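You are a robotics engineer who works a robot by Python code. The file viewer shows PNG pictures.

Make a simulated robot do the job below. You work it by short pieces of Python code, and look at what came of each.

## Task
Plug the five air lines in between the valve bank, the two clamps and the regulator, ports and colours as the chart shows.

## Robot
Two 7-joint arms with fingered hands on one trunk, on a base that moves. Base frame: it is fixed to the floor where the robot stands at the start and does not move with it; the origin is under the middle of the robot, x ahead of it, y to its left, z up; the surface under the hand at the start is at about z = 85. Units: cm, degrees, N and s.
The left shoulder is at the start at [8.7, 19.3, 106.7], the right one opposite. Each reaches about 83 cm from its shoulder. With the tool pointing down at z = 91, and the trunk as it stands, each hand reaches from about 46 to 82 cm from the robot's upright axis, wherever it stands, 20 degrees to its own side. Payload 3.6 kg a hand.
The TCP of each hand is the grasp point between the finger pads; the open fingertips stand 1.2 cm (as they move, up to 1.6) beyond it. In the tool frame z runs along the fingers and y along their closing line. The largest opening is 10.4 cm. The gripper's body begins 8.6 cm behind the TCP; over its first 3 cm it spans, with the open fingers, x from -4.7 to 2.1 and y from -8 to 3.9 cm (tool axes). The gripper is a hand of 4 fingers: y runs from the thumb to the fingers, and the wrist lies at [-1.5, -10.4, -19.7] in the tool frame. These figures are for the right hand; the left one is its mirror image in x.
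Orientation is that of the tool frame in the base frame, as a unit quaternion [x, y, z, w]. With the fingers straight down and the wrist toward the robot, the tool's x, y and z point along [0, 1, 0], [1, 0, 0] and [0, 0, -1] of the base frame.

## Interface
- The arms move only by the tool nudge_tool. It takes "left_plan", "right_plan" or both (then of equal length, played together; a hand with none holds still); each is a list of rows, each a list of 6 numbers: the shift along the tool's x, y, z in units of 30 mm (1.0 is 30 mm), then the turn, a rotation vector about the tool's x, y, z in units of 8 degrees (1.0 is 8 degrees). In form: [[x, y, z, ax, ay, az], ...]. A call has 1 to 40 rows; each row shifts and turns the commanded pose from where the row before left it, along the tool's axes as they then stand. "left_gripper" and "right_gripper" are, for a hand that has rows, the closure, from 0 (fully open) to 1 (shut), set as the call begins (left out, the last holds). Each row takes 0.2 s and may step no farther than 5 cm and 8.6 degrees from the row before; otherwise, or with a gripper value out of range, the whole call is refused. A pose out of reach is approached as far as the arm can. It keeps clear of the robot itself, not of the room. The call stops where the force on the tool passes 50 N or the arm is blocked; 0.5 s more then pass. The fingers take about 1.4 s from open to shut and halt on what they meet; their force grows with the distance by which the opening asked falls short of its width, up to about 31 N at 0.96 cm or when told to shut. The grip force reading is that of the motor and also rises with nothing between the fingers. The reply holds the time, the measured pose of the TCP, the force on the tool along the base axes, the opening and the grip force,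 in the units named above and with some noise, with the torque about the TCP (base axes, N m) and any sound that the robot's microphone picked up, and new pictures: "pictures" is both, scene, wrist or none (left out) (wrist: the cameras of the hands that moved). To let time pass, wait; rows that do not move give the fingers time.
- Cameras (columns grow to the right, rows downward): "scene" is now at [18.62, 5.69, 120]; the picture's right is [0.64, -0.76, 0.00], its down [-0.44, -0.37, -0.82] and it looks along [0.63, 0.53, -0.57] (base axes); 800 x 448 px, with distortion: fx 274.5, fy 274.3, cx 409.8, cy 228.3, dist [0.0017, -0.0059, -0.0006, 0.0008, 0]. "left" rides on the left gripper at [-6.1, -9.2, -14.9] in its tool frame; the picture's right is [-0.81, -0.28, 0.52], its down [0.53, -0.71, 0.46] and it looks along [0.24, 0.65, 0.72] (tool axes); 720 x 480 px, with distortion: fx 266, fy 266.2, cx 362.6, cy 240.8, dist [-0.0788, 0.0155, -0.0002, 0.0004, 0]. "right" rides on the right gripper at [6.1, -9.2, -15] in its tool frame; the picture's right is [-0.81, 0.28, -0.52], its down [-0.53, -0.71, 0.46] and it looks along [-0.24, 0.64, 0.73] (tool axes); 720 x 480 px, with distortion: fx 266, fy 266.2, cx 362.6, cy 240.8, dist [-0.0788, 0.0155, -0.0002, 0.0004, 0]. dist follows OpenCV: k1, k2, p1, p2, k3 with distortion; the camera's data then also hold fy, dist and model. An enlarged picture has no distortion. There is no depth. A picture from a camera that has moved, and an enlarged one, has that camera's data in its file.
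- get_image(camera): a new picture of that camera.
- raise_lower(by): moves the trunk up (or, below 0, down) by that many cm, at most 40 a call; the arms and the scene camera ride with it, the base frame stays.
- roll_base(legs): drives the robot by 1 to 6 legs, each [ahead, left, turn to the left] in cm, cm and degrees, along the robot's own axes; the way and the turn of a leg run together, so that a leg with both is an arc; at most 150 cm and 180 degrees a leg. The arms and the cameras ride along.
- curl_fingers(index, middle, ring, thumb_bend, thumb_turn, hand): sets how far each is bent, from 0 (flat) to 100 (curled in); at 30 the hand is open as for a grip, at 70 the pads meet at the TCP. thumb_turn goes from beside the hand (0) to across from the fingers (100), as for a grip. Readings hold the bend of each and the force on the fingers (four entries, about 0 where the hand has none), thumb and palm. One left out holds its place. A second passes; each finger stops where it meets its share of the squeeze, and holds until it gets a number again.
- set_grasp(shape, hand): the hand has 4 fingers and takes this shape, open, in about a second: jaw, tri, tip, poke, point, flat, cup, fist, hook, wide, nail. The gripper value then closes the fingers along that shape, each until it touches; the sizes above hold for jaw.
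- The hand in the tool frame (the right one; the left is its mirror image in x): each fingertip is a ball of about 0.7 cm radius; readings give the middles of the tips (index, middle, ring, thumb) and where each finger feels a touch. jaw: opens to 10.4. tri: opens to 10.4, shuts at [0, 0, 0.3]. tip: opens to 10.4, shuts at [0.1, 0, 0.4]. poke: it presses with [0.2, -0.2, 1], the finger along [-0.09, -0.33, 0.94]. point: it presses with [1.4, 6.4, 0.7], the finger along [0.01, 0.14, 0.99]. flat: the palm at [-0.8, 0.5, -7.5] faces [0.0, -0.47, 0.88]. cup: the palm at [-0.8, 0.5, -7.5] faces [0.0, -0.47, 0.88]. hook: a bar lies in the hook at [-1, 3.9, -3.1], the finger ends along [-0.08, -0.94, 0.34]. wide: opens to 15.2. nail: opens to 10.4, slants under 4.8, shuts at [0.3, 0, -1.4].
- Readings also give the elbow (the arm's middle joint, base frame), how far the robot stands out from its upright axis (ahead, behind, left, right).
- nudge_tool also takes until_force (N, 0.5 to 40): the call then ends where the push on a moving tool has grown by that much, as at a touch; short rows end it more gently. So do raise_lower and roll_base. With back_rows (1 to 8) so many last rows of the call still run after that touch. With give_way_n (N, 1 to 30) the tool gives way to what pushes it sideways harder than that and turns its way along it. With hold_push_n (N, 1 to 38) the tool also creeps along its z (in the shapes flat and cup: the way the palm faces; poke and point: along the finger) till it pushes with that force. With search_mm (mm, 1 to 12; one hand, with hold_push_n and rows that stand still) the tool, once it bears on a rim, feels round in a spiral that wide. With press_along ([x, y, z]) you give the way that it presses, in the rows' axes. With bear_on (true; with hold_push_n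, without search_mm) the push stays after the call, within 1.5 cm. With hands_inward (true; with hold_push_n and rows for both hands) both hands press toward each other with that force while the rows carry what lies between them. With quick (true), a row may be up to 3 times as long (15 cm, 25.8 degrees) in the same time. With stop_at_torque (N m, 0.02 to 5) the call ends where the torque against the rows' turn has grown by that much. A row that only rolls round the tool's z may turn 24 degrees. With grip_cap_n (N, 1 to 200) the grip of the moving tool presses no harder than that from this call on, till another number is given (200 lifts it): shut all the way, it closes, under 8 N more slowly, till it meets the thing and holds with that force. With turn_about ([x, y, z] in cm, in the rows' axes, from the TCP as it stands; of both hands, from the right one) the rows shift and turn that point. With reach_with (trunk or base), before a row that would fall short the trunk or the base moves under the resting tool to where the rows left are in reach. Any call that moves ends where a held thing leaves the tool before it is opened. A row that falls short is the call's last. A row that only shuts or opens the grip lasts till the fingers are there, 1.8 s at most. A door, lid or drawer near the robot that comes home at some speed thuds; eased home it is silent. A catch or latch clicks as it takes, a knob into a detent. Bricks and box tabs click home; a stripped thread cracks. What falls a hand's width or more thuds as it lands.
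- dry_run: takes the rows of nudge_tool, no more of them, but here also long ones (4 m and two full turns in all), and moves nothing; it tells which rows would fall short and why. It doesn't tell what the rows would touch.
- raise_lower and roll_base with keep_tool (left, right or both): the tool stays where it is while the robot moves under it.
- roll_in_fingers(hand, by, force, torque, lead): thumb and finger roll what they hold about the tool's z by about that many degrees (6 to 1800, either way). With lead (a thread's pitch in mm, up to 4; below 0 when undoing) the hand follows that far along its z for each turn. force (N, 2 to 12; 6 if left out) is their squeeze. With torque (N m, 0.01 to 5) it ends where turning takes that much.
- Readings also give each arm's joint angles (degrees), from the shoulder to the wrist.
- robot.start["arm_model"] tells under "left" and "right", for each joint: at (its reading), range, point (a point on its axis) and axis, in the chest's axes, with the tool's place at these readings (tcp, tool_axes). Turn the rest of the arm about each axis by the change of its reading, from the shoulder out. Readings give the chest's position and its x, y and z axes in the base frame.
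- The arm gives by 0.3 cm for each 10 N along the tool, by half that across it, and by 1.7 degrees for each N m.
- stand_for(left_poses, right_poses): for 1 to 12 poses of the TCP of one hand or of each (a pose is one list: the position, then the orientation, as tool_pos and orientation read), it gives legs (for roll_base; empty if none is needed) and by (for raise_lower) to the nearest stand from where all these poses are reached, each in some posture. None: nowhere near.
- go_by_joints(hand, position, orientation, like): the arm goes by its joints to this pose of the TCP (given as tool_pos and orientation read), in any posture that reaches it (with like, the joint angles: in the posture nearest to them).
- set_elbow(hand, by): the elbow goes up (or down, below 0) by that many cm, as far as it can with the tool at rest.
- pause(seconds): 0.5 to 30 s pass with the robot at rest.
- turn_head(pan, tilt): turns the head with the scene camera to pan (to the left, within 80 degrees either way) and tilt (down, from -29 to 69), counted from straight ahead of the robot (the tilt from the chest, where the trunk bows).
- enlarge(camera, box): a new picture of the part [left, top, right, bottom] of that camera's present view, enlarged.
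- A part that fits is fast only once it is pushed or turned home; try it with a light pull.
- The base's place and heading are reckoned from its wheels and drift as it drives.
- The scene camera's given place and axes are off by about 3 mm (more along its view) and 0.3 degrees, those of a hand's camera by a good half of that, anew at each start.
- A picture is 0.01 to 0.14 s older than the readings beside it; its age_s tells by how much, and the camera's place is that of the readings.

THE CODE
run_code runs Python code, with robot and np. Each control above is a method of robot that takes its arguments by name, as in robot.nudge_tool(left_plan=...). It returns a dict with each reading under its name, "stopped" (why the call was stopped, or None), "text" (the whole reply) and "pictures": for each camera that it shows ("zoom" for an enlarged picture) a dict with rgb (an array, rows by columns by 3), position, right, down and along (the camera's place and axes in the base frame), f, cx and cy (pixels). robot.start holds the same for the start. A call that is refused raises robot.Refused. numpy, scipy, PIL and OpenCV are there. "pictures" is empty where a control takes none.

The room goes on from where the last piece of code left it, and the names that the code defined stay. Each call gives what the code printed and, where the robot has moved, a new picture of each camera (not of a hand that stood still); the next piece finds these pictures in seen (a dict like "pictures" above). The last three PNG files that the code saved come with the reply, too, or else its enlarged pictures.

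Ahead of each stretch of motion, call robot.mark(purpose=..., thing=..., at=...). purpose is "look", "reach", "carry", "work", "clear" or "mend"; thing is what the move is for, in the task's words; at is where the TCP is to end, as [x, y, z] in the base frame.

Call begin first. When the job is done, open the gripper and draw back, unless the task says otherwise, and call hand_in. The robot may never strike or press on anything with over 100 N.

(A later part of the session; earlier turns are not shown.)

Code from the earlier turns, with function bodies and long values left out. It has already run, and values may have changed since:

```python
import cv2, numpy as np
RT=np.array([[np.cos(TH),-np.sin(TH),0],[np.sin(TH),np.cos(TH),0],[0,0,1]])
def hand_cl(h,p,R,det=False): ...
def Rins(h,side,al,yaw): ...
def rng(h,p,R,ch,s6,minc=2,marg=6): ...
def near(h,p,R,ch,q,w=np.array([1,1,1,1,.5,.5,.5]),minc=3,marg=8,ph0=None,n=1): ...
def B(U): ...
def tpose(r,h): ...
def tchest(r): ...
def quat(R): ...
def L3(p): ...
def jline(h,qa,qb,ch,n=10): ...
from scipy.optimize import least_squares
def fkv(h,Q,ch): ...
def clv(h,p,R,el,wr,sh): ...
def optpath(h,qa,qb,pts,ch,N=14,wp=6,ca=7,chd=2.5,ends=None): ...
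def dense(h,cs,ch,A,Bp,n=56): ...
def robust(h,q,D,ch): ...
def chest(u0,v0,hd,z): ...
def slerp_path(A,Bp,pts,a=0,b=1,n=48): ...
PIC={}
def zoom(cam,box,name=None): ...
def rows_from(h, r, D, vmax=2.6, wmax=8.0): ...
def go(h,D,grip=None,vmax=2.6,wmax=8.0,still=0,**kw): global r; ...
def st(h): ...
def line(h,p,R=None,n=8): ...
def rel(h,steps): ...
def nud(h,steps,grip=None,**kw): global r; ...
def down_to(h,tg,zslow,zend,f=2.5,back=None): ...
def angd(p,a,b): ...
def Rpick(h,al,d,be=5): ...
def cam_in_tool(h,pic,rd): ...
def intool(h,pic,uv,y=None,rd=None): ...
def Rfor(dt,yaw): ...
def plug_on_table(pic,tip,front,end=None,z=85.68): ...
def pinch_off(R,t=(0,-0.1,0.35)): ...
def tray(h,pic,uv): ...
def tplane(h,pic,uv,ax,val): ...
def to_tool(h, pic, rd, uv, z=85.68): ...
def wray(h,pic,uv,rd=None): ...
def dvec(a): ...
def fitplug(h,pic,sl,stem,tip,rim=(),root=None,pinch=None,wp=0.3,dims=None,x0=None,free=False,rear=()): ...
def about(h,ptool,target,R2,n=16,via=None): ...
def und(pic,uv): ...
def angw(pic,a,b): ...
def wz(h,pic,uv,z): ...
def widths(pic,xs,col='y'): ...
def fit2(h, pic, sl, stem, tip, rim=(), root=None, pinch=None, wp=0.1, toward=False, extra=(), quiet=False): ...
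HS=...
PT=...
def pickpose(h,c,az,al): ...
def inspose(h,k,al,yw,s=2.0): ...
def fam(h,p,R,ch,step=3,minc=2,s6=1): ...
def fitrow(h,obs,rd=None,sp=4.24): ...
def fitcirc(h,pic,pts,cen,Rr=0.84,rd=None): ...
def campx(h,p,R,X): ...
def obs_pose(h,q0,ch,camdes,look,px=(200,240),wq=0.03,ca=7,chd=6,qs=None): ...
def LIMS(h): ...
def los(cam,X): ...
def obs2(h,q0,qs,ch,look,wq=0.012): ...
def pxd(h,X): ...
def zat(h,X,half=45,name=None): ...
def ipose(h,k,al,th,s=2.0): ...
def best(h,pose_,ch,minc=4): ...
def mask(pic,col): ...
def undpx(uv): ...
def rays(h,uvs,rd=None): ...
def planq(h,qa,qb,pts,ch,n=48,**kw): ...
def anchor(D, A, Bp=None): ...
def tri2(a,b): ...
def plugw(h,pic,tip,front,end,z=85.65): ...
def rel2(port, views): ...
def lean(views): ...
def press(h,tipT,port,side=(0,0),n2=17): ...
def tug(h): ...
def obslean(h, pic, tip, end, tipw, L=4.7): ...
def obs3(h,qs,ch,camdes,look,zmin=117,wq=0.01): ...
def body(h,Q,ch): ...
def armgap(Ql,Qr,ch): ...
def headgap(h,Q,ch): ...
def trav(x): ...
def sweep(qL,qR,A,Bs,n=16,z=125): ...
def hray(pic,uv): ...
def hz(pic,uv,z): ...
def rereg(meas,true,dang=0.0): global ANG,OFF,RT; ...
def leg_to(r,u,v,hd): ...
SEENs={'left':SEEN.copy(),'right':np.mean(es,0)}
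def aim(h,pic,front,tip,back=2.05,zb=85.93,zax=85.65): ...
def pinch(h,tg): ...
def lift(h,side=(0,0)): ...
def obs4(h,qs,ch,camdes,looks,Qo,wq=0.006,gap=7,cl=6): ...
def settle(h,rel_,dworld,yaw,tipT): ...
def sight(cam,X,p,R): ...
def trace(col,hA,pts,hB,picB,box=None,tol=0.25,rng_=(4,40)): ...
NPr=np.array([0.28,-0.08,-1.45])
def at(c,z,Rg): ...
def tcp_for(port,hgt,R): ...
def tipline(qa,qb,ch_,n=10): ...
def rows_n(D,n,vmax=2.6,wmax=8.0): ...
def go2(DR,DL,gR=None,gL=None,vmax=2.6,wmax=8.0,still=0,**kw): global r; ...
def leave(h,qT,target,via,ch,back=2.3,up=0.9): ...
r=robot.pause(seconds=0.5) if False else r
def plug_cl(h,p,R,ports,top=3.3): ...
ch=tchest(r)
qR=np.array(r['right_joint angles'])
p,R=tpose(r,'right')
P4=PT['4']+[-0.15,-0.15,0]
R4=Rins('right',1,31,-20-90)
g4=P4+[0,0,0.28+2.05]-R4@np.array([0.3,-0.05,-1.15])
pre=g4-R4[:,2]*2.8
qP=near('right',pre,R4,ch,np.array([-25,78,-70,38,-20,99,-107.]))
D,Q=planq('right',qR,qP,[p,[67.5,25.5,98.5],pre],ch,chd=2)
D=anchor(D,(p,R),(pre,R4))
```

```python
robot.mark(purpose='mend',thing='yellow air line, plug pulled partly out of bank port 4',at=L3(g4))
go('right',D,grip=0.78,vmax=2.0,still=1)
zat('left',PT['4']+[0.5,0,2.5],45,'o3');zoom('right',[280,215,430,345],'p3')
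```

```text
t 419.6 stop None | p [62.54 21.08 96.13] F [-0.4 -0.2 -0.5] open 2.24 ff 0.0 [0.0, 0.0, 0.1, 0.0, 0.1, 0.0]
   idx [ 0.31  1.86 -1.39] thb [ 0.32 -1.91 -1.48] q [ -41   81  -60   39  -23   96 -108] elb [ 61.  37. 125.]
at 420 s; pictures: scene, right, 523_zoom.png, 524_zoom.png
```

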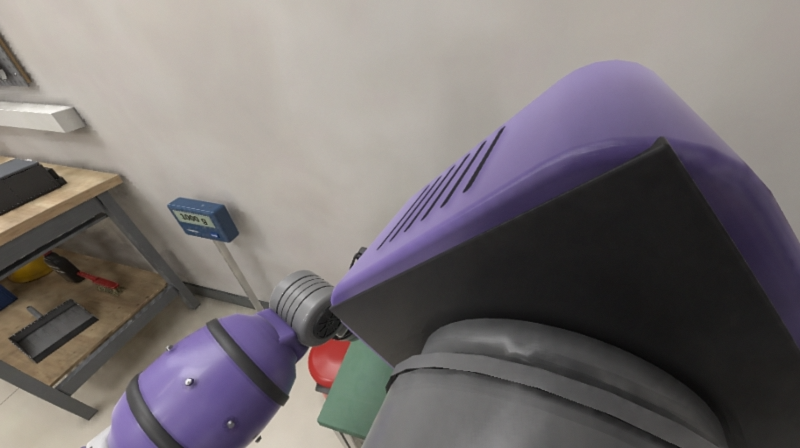

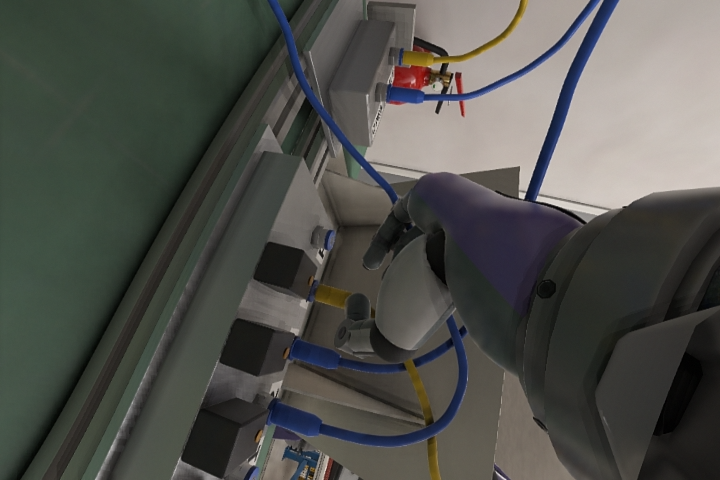

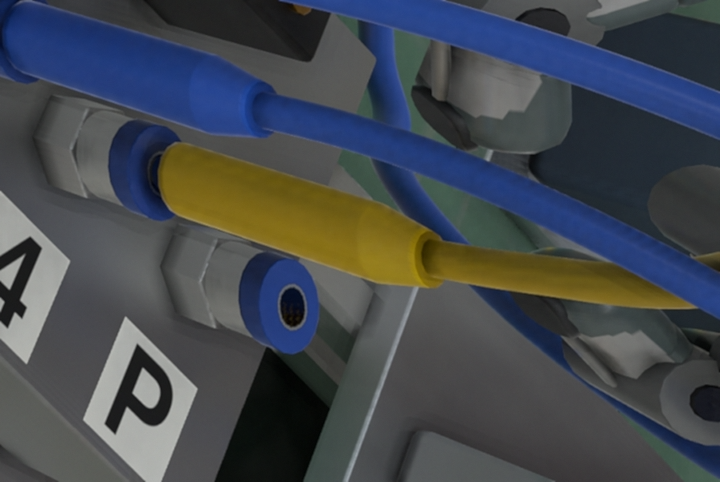

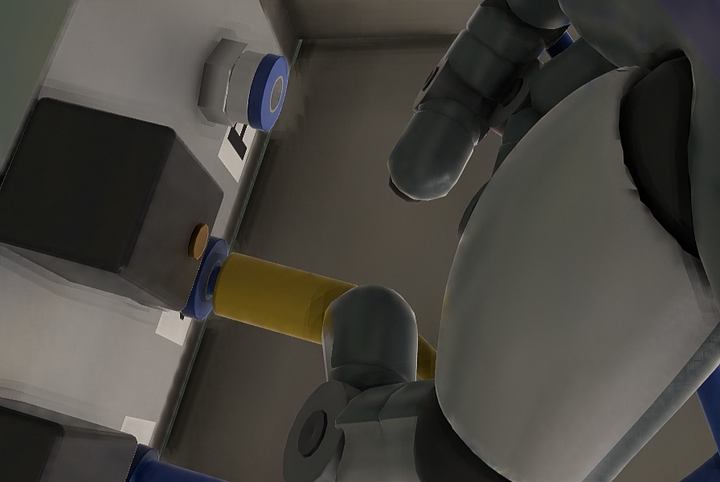

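```python
def fixoff(h,pic,obs,prior=np.zeros(3),wp=0.05,seen=True):
    p,R=tpose(r,h)
    def res(x):
        o_=[]
        for X,uv in obs:
            o,w=wray(h,pic,uv)
            if seen:o=o+R@SEENs[h]
            e=np.array(X)+x-o;o_+=list(e-w*(e@w))
        return np.r_[o_,wp*(x-prior)]
    s=least_squares(res,np.zeros(3));print('offset',s.x,'rms %.3f'%np.sqrt(np.mean(s.fun[:-3]**2)));return s.x
print(SEENs)
off=fixoff('right',PIC['p3'],[(PT['P'],(277,94)),(PT['4'],(212,278))],prior=np.array([-0.15,-0.15,0]))
o,w=wray('right',PIC['p3'],(223,285));X=PT['4']+off;print('front height',(o+w*((X-o)@w)-X))
p,R=tpose(r,'right');g4=PT['4']+off+[0,0,0.25+2.05]-R@np.array([0.3,-0.03,-1.2]);print(g4,g4-p,R.T@(g4-p))
```

```text
{'left': array([ 0.2 , -0.2 ,  0.05]), 'right': array([-0.14, -0.09, -0.  ])}
offset [-0.37  0.18  0.13] rms 0.006
front height [-0.03 -0.04  0.12]
[60.05 22.13 94.7 ] [-2.49  1.05 -1.43] [-0.16 -0.14  3.04]
at 420 s; pictures: none, as the robot has not moved
```

```python
dv=g4-p
nud('right',[dv*0.2,dv*0.35,dv*0.3,dv*0.15,[0,0,0]])
zat('left',PT['4']+[0.5,0,2.5],45,'o3');zoom('right',[280,215,430,315],'p3')
```

```text
t 420.7 stop None | p [60.08 22.02 94.67] F [ 0.4 -0.8  0.7] open 2.24 ff 0.0 [0.1, 0.0, 0.1, 0.0, 0.0, 0.0]
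   idx [ 0.31  1.86 -1.39] thb [ 0.32 -1.91 -1.48] q [ -43   85  -60   51  -20   89 -105] elb [ 62.  38. 126.]
at 421 s; pictures: scene, right, 527_zoom.png, 528_zoom.png
```

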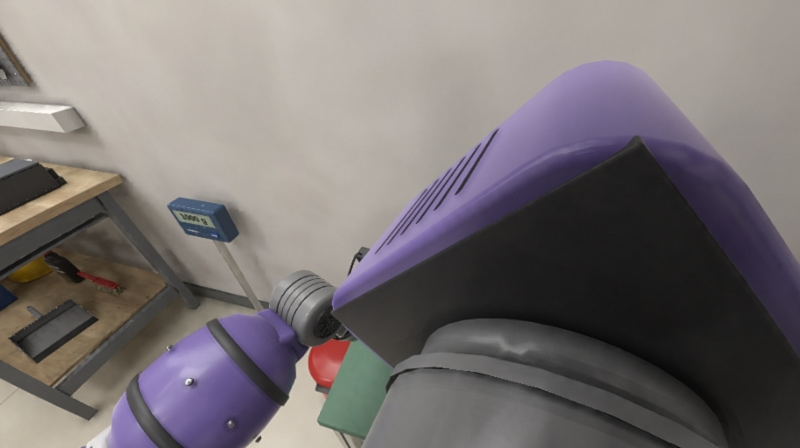

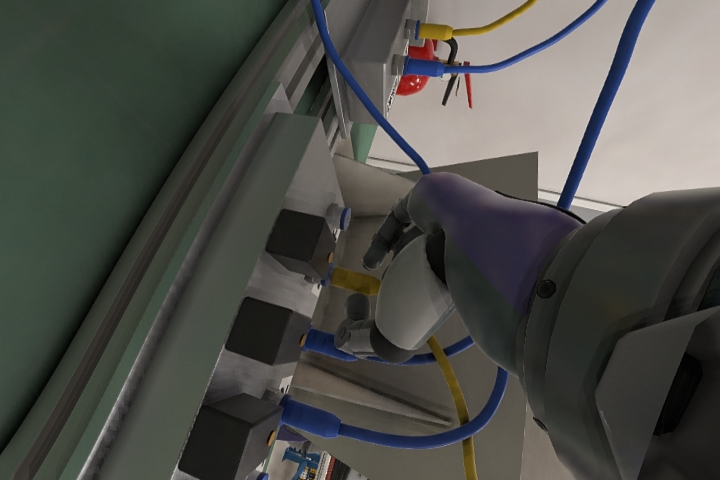

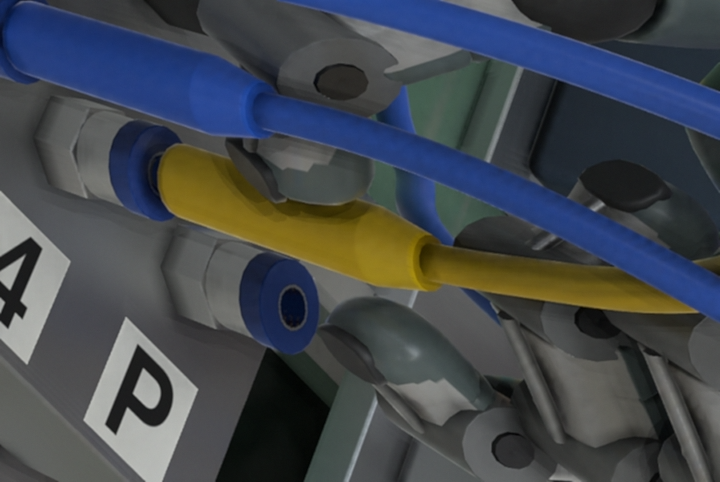

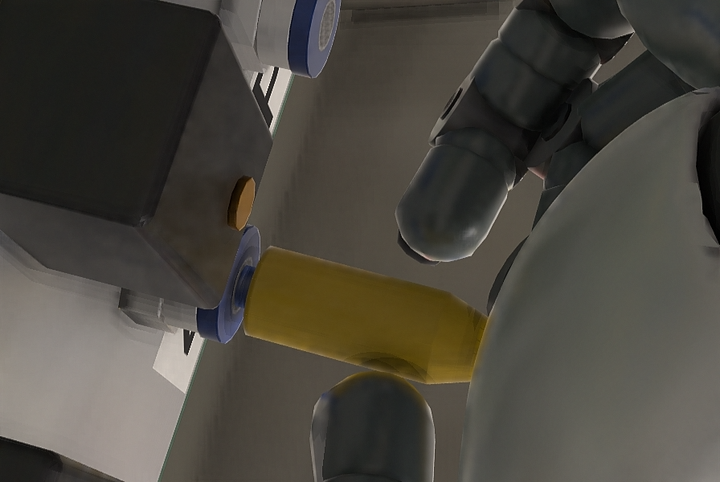

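```python
nud('right',[[0.1,0.05,0.03],[0.1,0.05,0.03]]+[[0,0,0]]*4,grip=1.0,grip_cap_n=20);print(r['right_touch'])
if min(r['right_finger forces'][0],r['right_finger forces'][4])>7:
    nud('right',[[0,0,-0.12]]*9,until_force=20);print('heard',r.get('heard'),r['right_touch'])
zat('left',PT['4']+[0.5,0,2.5],45,'o3');zoom('right',[280,215,430,315],'p3')
```

```text
t 422.7 stop None | p [60.24 22.09 94.75] F [ 0.  0. -1.] open 0.58 ff 19.8 [20.4, 0.1, 0.0, 0.0, 19.4, 0.1]
   idx [ 0.4   0.82 -1.33] thb [ 0.34 -1.31 -1.62] q [ -42   85  -60   50  -20   89 -105] elb [ 62.  39. 126.]
[[0.39, 0.49, -1.29], None, None, [0.3, -0.83, -1.61]]
t 424.9 stop None | p [60.25 21.98 94.28] F [-1.  -1.3 15.8] open 0.51 ff 19.8 [22.5, 0.1, 0.0, 0.1, 22.0, 0.0]
   idx [ 0.39  0.91 -1.28] thb [ 0.13 -1.2  -1.61] q [ -41   83  -59   48  -23   90 -104] elb [ 61.  38. 126.]
heard None [[0.34, 0.45, -1.27], None, None, [0.09, -0.85, -1.62]]
at 425 s; pictures: scene, right, 532_zoom.png, 533_zoom.png
```

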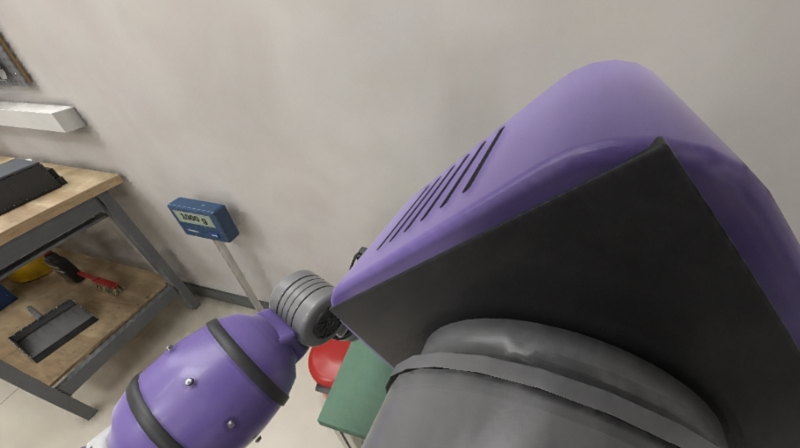

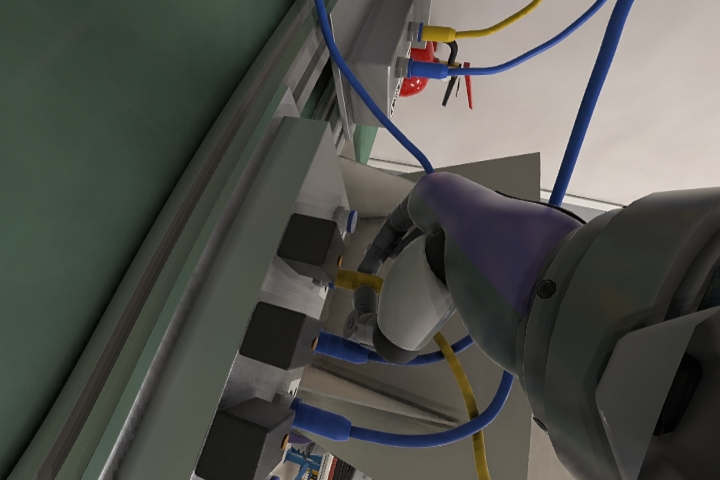

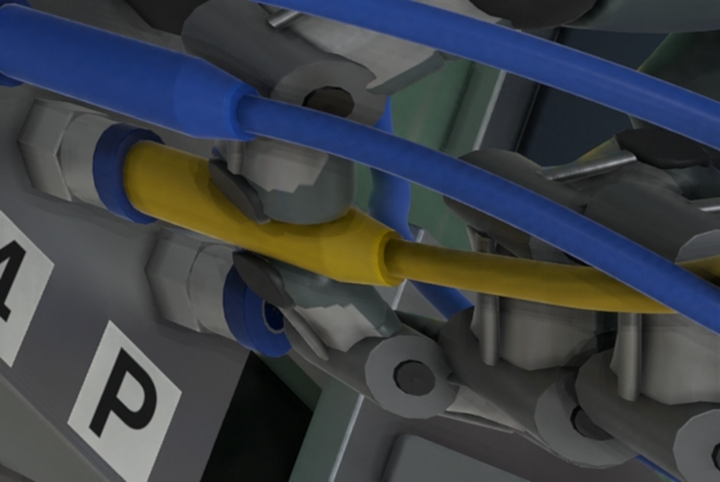

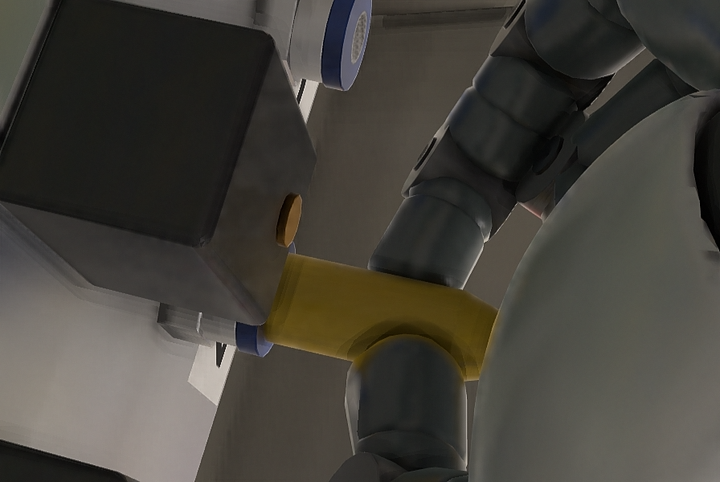

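```python
nud('right',[[0,0,0.2]]*3);F0=(np.array(r['right_contact_force'])@RT)[2]
nud('right',[[0,0,0.1]]*5+[[0,0,0]]*2,until_force=12);print('heard',r.get('heard'),r['right_touch'])
zat('left',PT['4']+[0.5,0,2.5],45,'o3');zoom('right',[280,215,430,315],'p3')
```

```text
t 425.7 stop None | p [60.18 21.94 94.5 ] F [-1.2 -2.   3.8] open 0.48 ff 20.2 [21.3, 0.0, 0.0, 0.0, 20.1, 0.0]
   idx [ 0.36  0.86 -1.37] thb [ 0.23 -1.29 -1.54] q [ -42   84  -60   49  -22   89 -104] elb [ 62.  38. 126.]
t 427.3 stop None | p [60.07 22.01 94.59] F [ 0.5 -0.7 -2. ] open 0.4 ff 20.0 [20.0, 0.1, 0.0, 0.1, 19.5, 0.0]
   idx [ 0.34  0.76 -1.09] thb [ 0.32 -1.31 -1.47] q [ -42   84  -60   50  -21   89 -105] elb [ 62.  38. 127.]
heard None [[0.44, 0.47, -1.3], None, None, [0.23, -0.81, -1.61]]
at 427 s; pictures: scene, right, 537_zoom.png, 538_zoom.png
```

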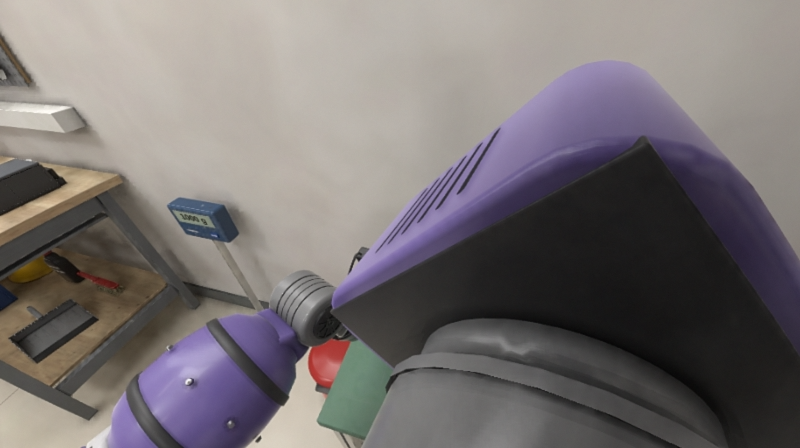

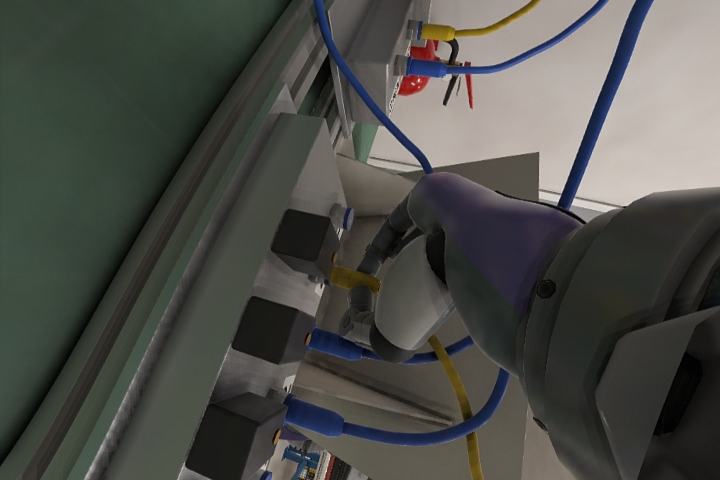

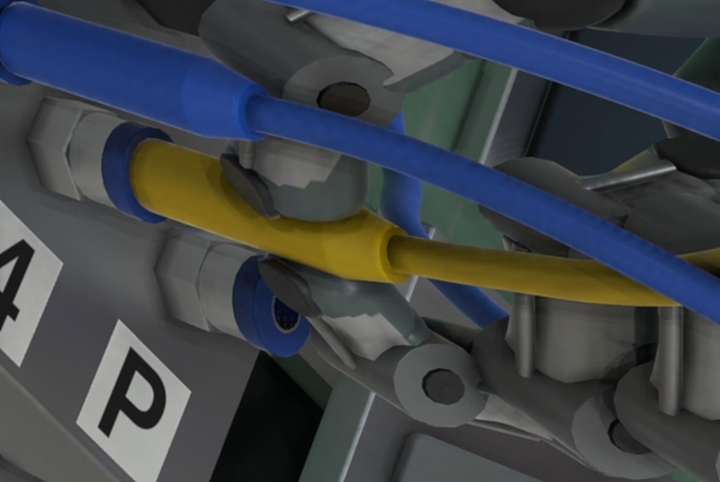

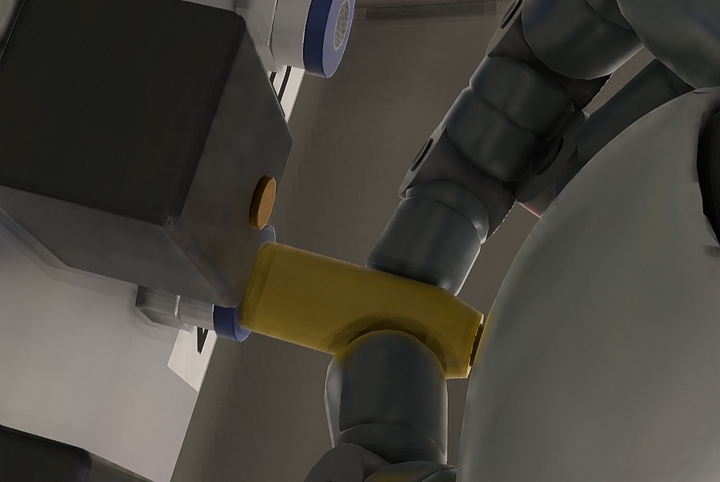

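```python
nud('right',[[0,0,0.12]]*5+[[0,0,0]]*2,until_force=10);print('heard',r.get('heard'),r['right_touch'])
zat('left',PT['4']+[0.5,0,2.5],45,'o3');zoom('right',[280,215,430,315],'p3')
```

```text
t 428.9 stop None | p [60.21 22.01 95.3 ] F [ 0.   0.8 -3.6] open 0.32 ff 19.8 [19.9, 0.0, 0.0, 0.0, 19.9, 0.0]
   idx [ 0.34  0.76 -1.09] thb [ 0.32 -1.31 -1.47] q [ -44   86  -60   52  -19   88 -106] elb [ 62.  39. 127.]
heard None [[0.36, 0.37, -1.3], None, None, [0.26, -0.84, -1.49]]
at 429 s; pictures: scene, right, 541_zoom.png, 542_zoom.png
```

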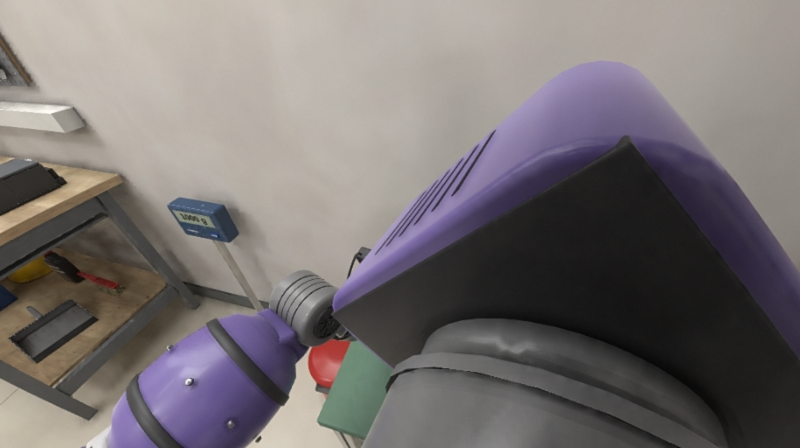

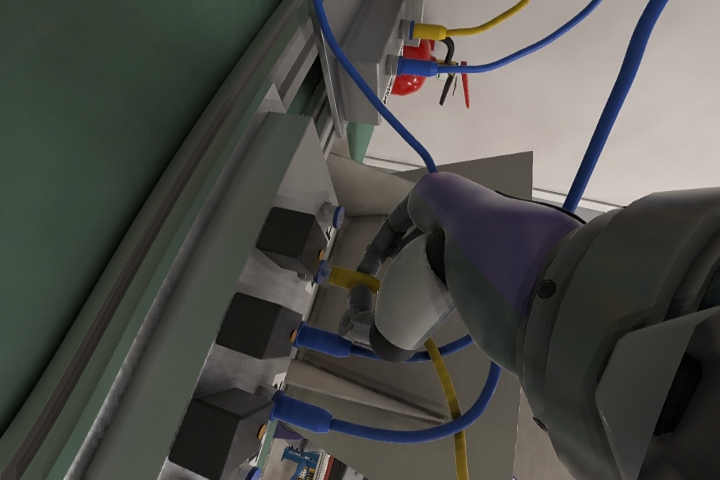

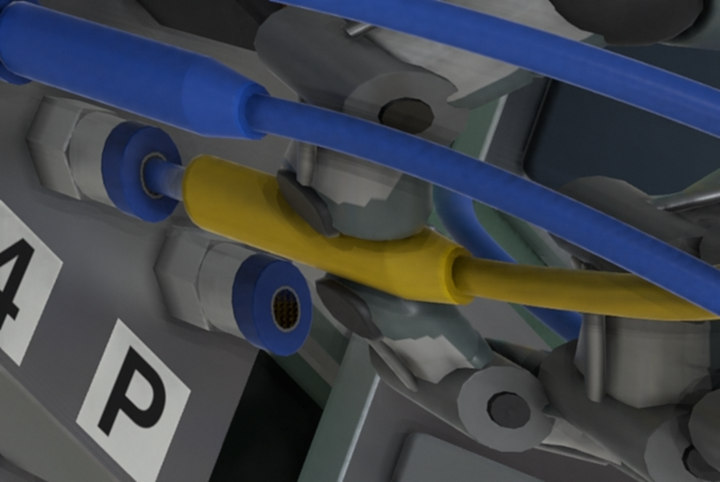

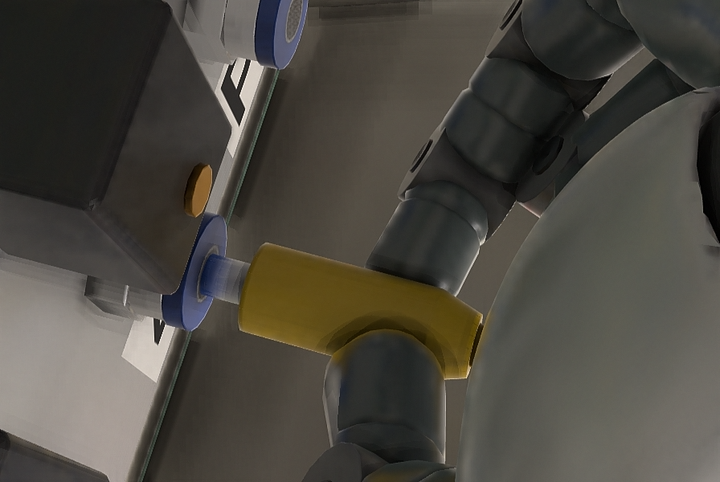

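```python
nud('right',[[0,0,0.12],[0,0,0.1]])
nud('right',[[0,0,-0.14]]*15,until_force=22);print('heard',r.get('heard'),r['right_touch'])
zat('left',PT['4']+[0.5,0,2.5],45,'o3');zoom('right',[280,215,430,315],'p3')
```

```text
t 429.7 stop None | p [60.25 22.03 95.59] F [-0.6 -0.6 -0.8] open 0.33 ff 19.8 [20.2, 0.0, 0.1, 0.0, 20.1, 0.0]
   idx [ 0.34  0.76 -1.09] thb [ 0.32 -1.31 -1.47] q [ -44   86  -61   52  -18   88 -106] elb [ 62.  39. 127.]
t 433.1 stop None | p [60.36 21.98 94.05] F [-1.5 -0.1 17.9] open 0.44 ff 20.1 [23.4, 0.0, 0.0, 0.0, 23.8, 0.0]
   idx [ 0.24  0.82 -1.17] thb [ 0.02 -1.19 -1.56] q [ -41   83  -59   48  -23   90 -103] elb [ 62.  38. 125.]
heard snap [[0.27, 0.52, -1.25], None, None, [0.05, -0.86, -1.43]]
at 433 s; pictures: scene, right, 546_zoom.png, 547_zoom.png
```

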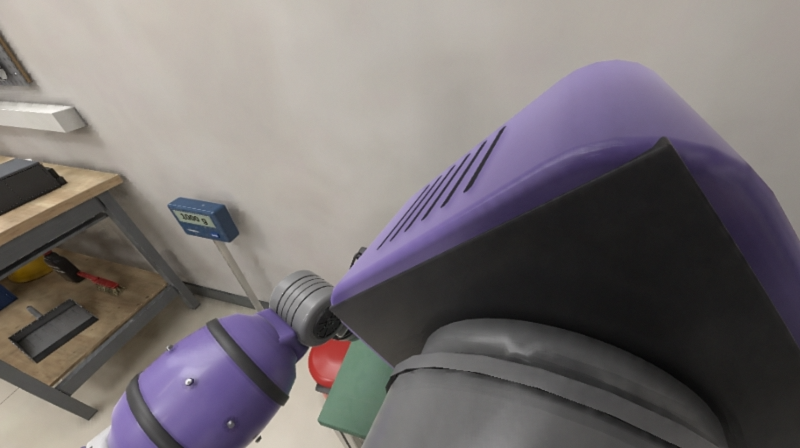

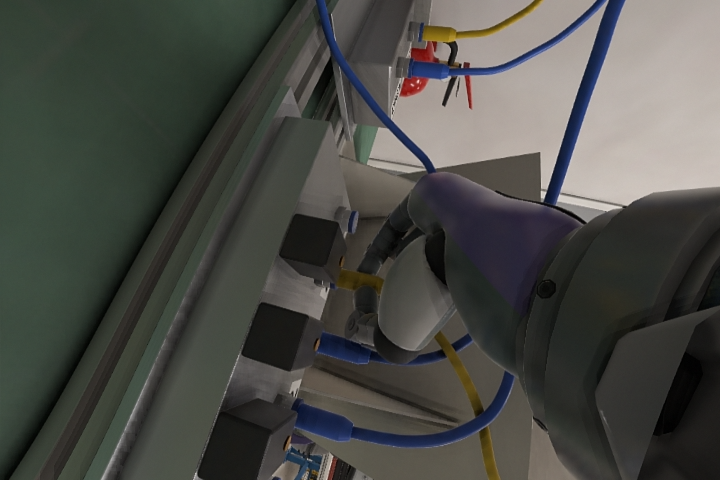

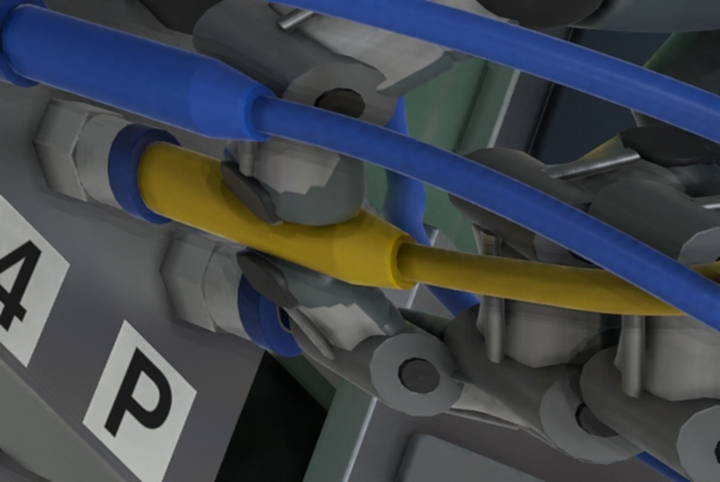

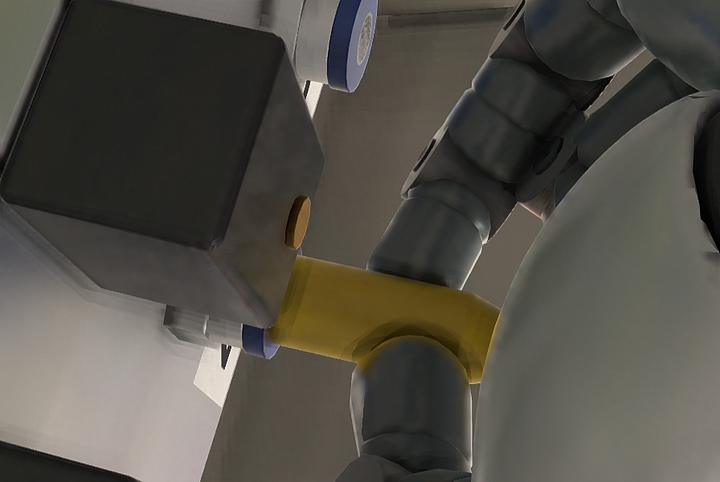

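```python
def tug2(h,F=8):
    f=(np.array(r[h+'_contact_force'])@RT)[2];up=max(0,f)*0.045
    if up>0.1: nud(h,[[0,0,up/3]]*3)
    f=(np.array(r[h+'_contact_force'])@RT)[2]
    nud(h,[[0,0,0.12]]*11,until_force=float(np.clip(F+f,5,14)));print('heard',r.get('heard'));return r['stopped']
print(tug2('right'))
zat('left',PT['4']+[0.5,0,2.5],45,'o3');zoom('right',[280,215,430,315],'p3')
```

```text
t 433.9 stop None | p [60.12 22.02 94.31] F [-0.3 -0.8  2.2] open 0.39 ff 19.9 [21.7, 0.0, 0.0, 0.1, 21.7, 0.0]
   idx [ 0.35  0.83 -1.18] thb [ 0.2  -1.34 -1.63] q [ -42   84  -60   49  -22   89 -104] elb [ 62.  38. 126.]
t 435.6 stop stopped in row 6 (right hand): the force on the tool changed by as much as was asked; the commanded pose now lies on the row's line, as far along as the tool got | p [60.2  21.97 94.45] F [ 0.6 -0.5 -2.1] open 0.35 ff 20.0 [21.4, 0.1, 0.1, 0.1, 20.9, 0.1]
   idx [ 0.28  0.79 -1.15] thb [ 0.2  -1.34 -1.63] q [ -42   84  -60   50  -21   89 -104] elb [ 62.  38. 126.]
heard None
stopped in row 6 (right hand): the force on the tool changed by as much as was asked; the commanded pose now lies on the row's line, as far along as the tool got
at 436 s; pictures: scene, right, 551_zoom.png, 552_zoom.png
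```

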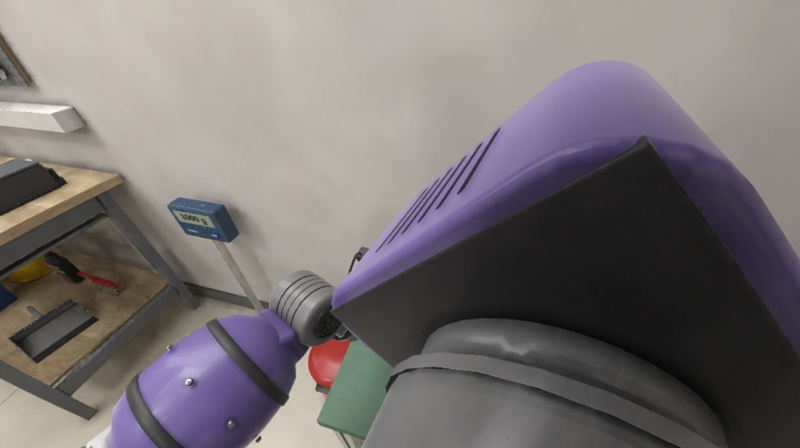

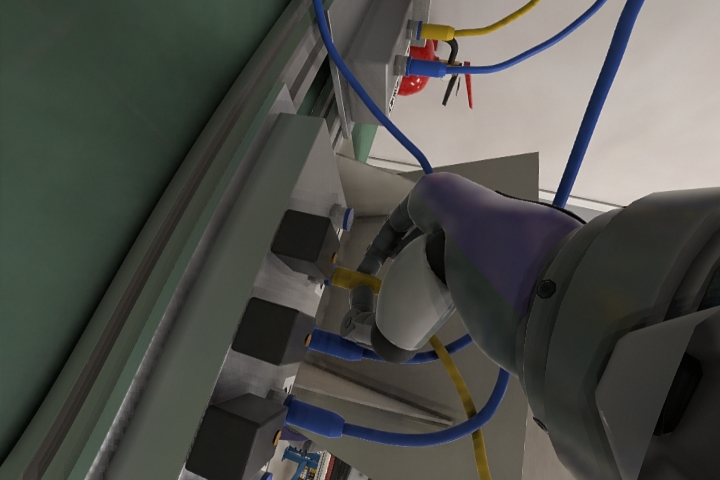

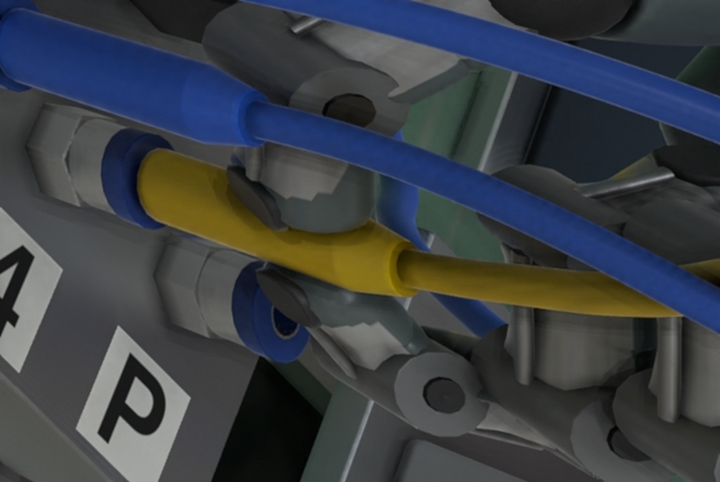

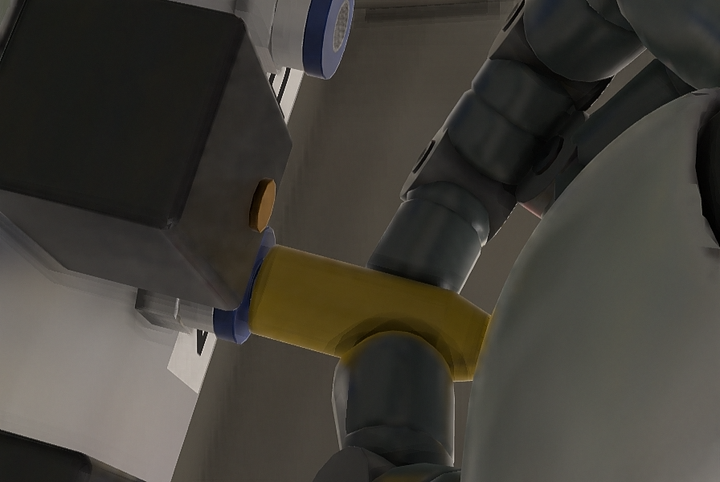

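```python
p,R=tpose(r,'right');p1=p-R[:,2]*2.8;R2_=Rins('right',1,45,-10-90);p2=p1+[5.5,1.5,3.0]
D=[(p+(p1-p)*f,R) for f in(0,.33,.66)]+slerp_path(R,R2_,[p1,(p1+p2)/2+[0.3,-0.5,0],p2],n=12)
robust('right',np.array(r['right_joint angles']),D,ch)
robot.mark(purpose='clear',thing='yellow air line in bank port 4',at=L3(p2))
nud('right',[[0,0,0]]*2,grip=0.8)
p,R=tpose(r,'right');go('right',anchor(D,(p,R)),vmax=2.0)
zat('left',PT['4']+[0.5,0,2.5],45,'o3');zoom('left',[570,190,690,290],'y2')
```

```text
end [ -49   99  -66   57  -10   77 -108] [ 63.  44. 131.] min arm 8.0 hand 1.4 maxerr [0. 0.]
  end [ -45   99  -68   57  -11   77 -107] [ 63.  44. 131.] min arm 8.0 hand 1.4 maxerr [0. 0.]
  end [ -50   99  -65   57  -10   77 -108] [ 63.  44. 131.] min arm 8.0 hand 1.4 maxerr [0. 0.]
t 436.7 stop None | p [60.31 22.1  94.57] F [ 0.4 -0.5 -0.2] open 2.2 ff 0.0 [0.0, 0.1, 0.0, 0.1, 0.1, 0.0]
   idx [ 0.28  1.8  -1.41] thb [ 0.36 -1.9  -1.5 ] q [ -42   84  -60   49  -21   89 -104] elb [ 62.  38. 126.]
t 438.6 stop None | p [67.84 22.67 98.73] F [-0.6 -0.8  0.3] open 2.16 ff 0.1 [0.0, 0.1, 0.0, 0.0, 0.0, 0.1]
   idx [ 0.28  1.8  -1.41] thb [ 0.36 -1.9  -1.5 ] q [ -49   99  -66   57  -10   77 -108] elb [ 63.  44. 131.]
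at 439 s; pictures: scene, right, 556_zoom.png, 557_zoom.png
```

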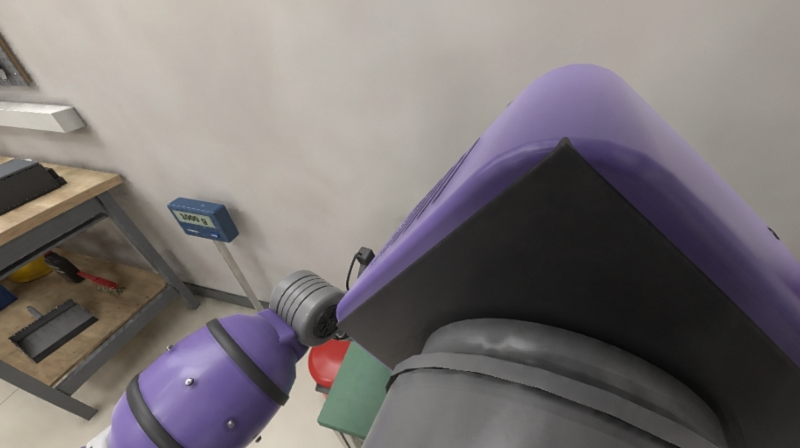

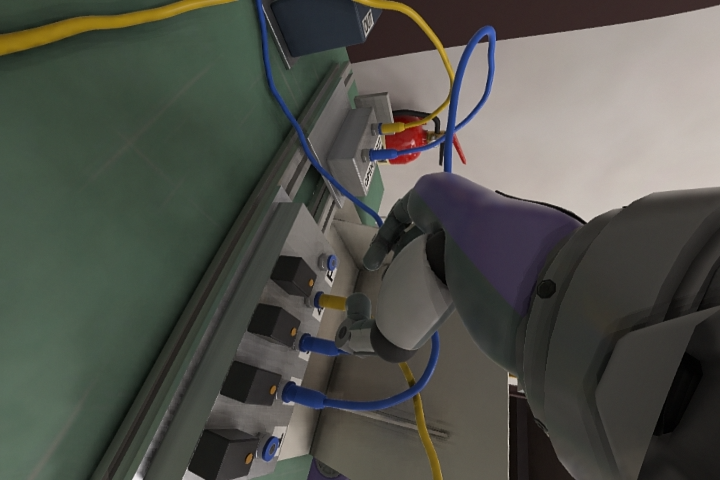

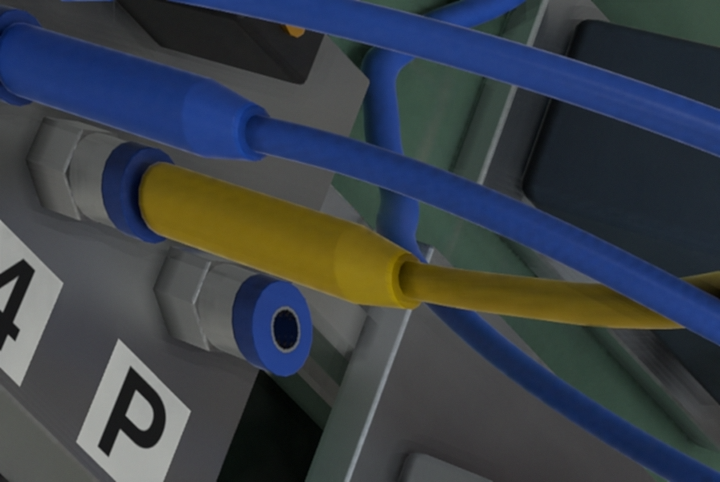

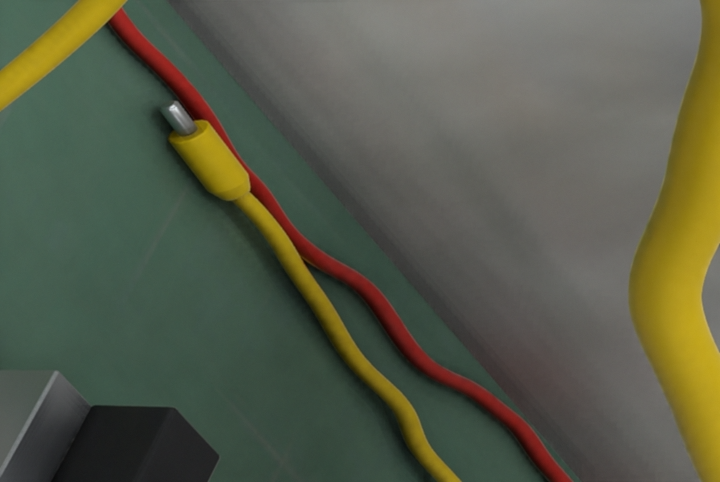

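```python
fY,dY,azY=plugw('left',PIC['y2'],(171,107),(189,135),(238,195))
for uv in((150,52),(180,85),(205,115),(235,160),(265,197),(300,245)): print(wz('left',PIC['y2'],uv,85.3))
qR=np.array(r['right_joint angles'])
c=fY-2.05*dY+[-0.3,-0.15,0];c[2]=85.95
for be in(-6,0,5):
    Rp=Rpick('right',15,dY,be);pp_=c-Rp@NPr
    for v in(50,46,42):
        ch_=ch if v==50 else chest(13.2,v,79.4,131.2)
        print(be,v,[(s6,int(x[0]),None if x[1] is None else np.round(x[1]).astype(int).tolist()) for s6 in(1,-1) for x in[rng('right',pp_,Rp,ch_,s6)]])
```

```text
tip [85.74 32.15 85.65] front [85.49 30.85 85.65] end [85.34 27.63 85.65] az 84.9 len 1.32 4.54
[87.26 33.81 85.3 ]
[87.31 31.92 85.3 ]
[87.26 30.28 85.3 ]
[86.89 28.09 85.3 ]
[86.79 26.06 85.3 ]
[86.51 23.56 85.3 ]
-6 50 [(1, 30, [-21, 82, -90, 59, 126, 46, 72, 61, 38, 124]), (-1, 30, [-21, 82, -90, 59, -54, -46, -108, 61, 38, 124])]
-6 46 [(1, 15, [-15, 86, -90, 67, 130, 43, 64, 62, 35, 126]), (-1, 15, [-15, 86, -90, 67, -50, -43, -116, 62, 35, 126])]
-6 42 [(1, 3, [-8, 89, -90, 72, 135, 40, 54, 63, 32, 128]), (-1, 3, [-8, 89, -90, 72, -45, -40, -126, 63, 32, 128])]
0 50 [(1, 31, [-22, 82, -90, 56, 115, 42, 84, 61, 38, 125]), (-1, 31, [-22, 82, -90, 56, -65, -42, -96, 61, 38, 125])]
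0 46 [(1, 13, [-15, 87, -90, 64, 119, 38, 76, 62, 35, 127]), (-1, 13, [-15, 87, -90, 64, -61, -38, -104, 62, 35, 127])]
0 42 [(1, 0, [-8, 90, -90, 69, 123, 34, 67, 63, 32, 128]), (-1, 0, [-8, 90, -90, 69, -57, -34, -113, 63, 32, 128])]
5 50 [(1, 33, [-22, 81, -90, 52, 104, 41, 97, 61, 38, 124]), (-1, 33, [-22, 81, -90, 52, -76, -41, -83, 61, 38, 124])]
5 46 [(1, 92, [140, 94, 117, 60, 104, 34, 88, 62, 35, 127]), (-1, 92, [140, 94, 117, 60, -76, -34, -92, 62, 35, 127])]
5 42 [(1, 87, [142, 90, 120, 66, 110, 30, 81, 63, 32, 128]), (-1, 87, [142, 90, 120, 66, -70, -30, -99, 63, 32, 128])]
at 439 s; pictures: none, as the robot has not moved
```

```python
Rp=Rpick('right',15,dY,-3);pk=c-Rp@NPr
for dz,du in((3.5,0),(8,-1),(12,-2)):
    hv=pk+[du,0,dz];qH=near('right',hv,Rp,ch,np.array([-25,90,-85,60,-58,-45,-105.]),w=np.array([2,1,1,1,.5,.5,.5]));print(dz,np.round(qH));jline('right',qR,qH,ch)
```

```text
3.5 [ -26.   88.  -88.   65.  -58.  -47. -102.]
0.0 [67.7 22.6 98.7] [ -49   99  -66   57  -10   77 -108] [ 63.  44. 131.] arm 8.1 hand 4.5
0.1 [70.2 18.9 97. ] [ -47   98  -68   58  -15   64 -108] [ 63.  43. 131.] arm 8.8 hand 4.6
0.2 [73.1 16.1 95.6] [ -44   97  -70   59  -20   52 -107] [ 63.  43. 131.] arm 9.5 hand 4.9
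0.3 [76.1 14.2 94.3] [ -42   96  -72   59  -24   40 -106] [ 63.  42. 130.] arm 10.3 hand 5.3
0.4 [79.2 13.4 93.2] [ -40   94  -75   60  -29   27 -106] [ 63.  42. 130.] arm 11.1 hand 5.8
0.5 [81.9 13.8 92. ] [ -38   93  -77   61  -34   15 -105] [ 63.  41. 130.] arm 11.9 hand 5.5
0.6 [84.3 15.2 90.9] [ -35   92  -79   62  -39    2 -104] [ 63.  41. 129.] arm 12.4 hand 3.1
0.7 [85.9 17.6 89.8] [ -33   91  -82   63  -44  -10 -104] [ 63.  40. 129.] arm 12.0 hand 1.4
0.8 [86.6 20.8 88.9] [ -31   90  -84   64  -49  -22 -103] [ 63.  40. 129.] arm 11.6 hand 0.6
0.9 [86.4 24.6 88.2] [ -28   89  -86   65  -53  -35 -102] [ 62.  40. 128.] arm 11.2 hand 0.8
1.0 [85.2 28.8 88. ] [ -26   88  -88   65  -58  -47 -102] [ 62.  39. 128.] arm 10.8 hand 1.9
8 [ -27.   96.  -93.   76.  -57.  -53. -101.]
0.0 [67.7 22.6 98.7] [ -49   99  -66   57  -10   77 -108] [ 63.  44. 131.] arm 8.1 hand 4.5
0.1 [70.1 18.9 97.3] [ -47   98  -68   59  -15   64 -107] [ 63.  44. 131.] arm 8.9 hand 4.7
0.2 [73.  16.1 96.2] [ -45   98  -71   61  -19   51 -107] [ 63.  43. 131.] arm 9.7 hand 5.1
0.3 [76.1 14.3 95.4] [ -42   98  -74   63  -24   38 -106] [ 63.  43. 131.] arm 10.5 hand 5.6
0.4 [79.1 13.6 94.6] [ -40   98  -76   64  -29   25 -105] [ 63.  43. 131.] arm 11.4 hand 6.2
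0.5 [81.8 14.  93.9] [ -38   97  -79   66  -33   12 -105] [ 63.  42. 131.] arm 12.3 hand 5.6
0.6 [84.  15.5 93.2] [ -36   97  -82   68  -38   -1 -104] [ 63.  42. 131.] arm 13.2 hand 3.4
0.7 [85.4 17.9 92.6] [ -34   97  -85   70  -43  -14 -103] [ 63.  42. 131.] arm 13.9 hand 1.9
0.8 [86.  21.1 92.2] [ -31   96  -88   72  -48  -27 -102] [ 63.  42. 131.] arm 13.9 hand 1.3
0.9 [85.5 24.8 92.1] [ -29   96  -90   74  -52  -40 -102] [ 63.  42. 131.] arm 13.8 hand 1.6
1.0 [84.2 28.8 92.5] [ -27   96  -93   76  -57  -53 -101] [ 63.  41. 131.] arm 13.6 hand 2.9
12 [ -27.  102.  -98.   84.  -57.  -58. -100.]
0.0 [67.7 22.6 98.7] [ -49   99  -66   57  -10   77 -108] [ 63.  44. 131.] arm 8.1 hand 4.5
0.1 [70.2 18.9 97.6] [ -47   99  -69   60  -15   63 -107] [ 63.  44. 131.] arm 8.9 hand 4.7
0.2 [73.  16.  96.8] [ -45   99  -72   62  -19   50 -107] [ 63.  44. 132.] arm 9.8 hand 5.3
0.3 [76.1 14.2 96.4] [ -42  100  -75   65  -24   37 -106] [ 63.  44. 132.] arm 10.7 hand 5.7
0.4 [79.1 13.6 96. ] [ -40  100  -78   68  -29   23 -105] [ 63.  44. 132.] arm 11.6 hand 6.5
0.5 [81.8 14.1 95.7] [ -38  100  -82   70  -34   10 -104] [ 63.  44. 133.] arm 12.6 hand 5.6
0.6 [83.8 15.6 95.5] [ -36  101  -85   73  -38   -4 -103] [ 63.  44. 133.] arm 13.6 hand 3.5
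0.7 [85.1 18.1 95.3] [ -33  101  -88   76  -43  -17 -102] [ 63.  43. 133.] arm 14.6 hand 2.2
0.8 [85.4 21.3 95.3] [ -31  101  -91   78  -48  -31 -101] [ 63.  43. 133.] arm 15.4 hand 1.8
0.9 [84.8 24.9 95.6] [ -29  101  -94   81  -53  -44 -101] [ 63.  43. 134.] arm 15.2 hand 2.4
1.0 [83.2 28.8 96.5] [ -27  102  -98   84  -57  -58 -100] [ 63.  43. 134.] arm 14.6 hand 3.9
at 439 s; pictures: none, as the robot has not moved
```

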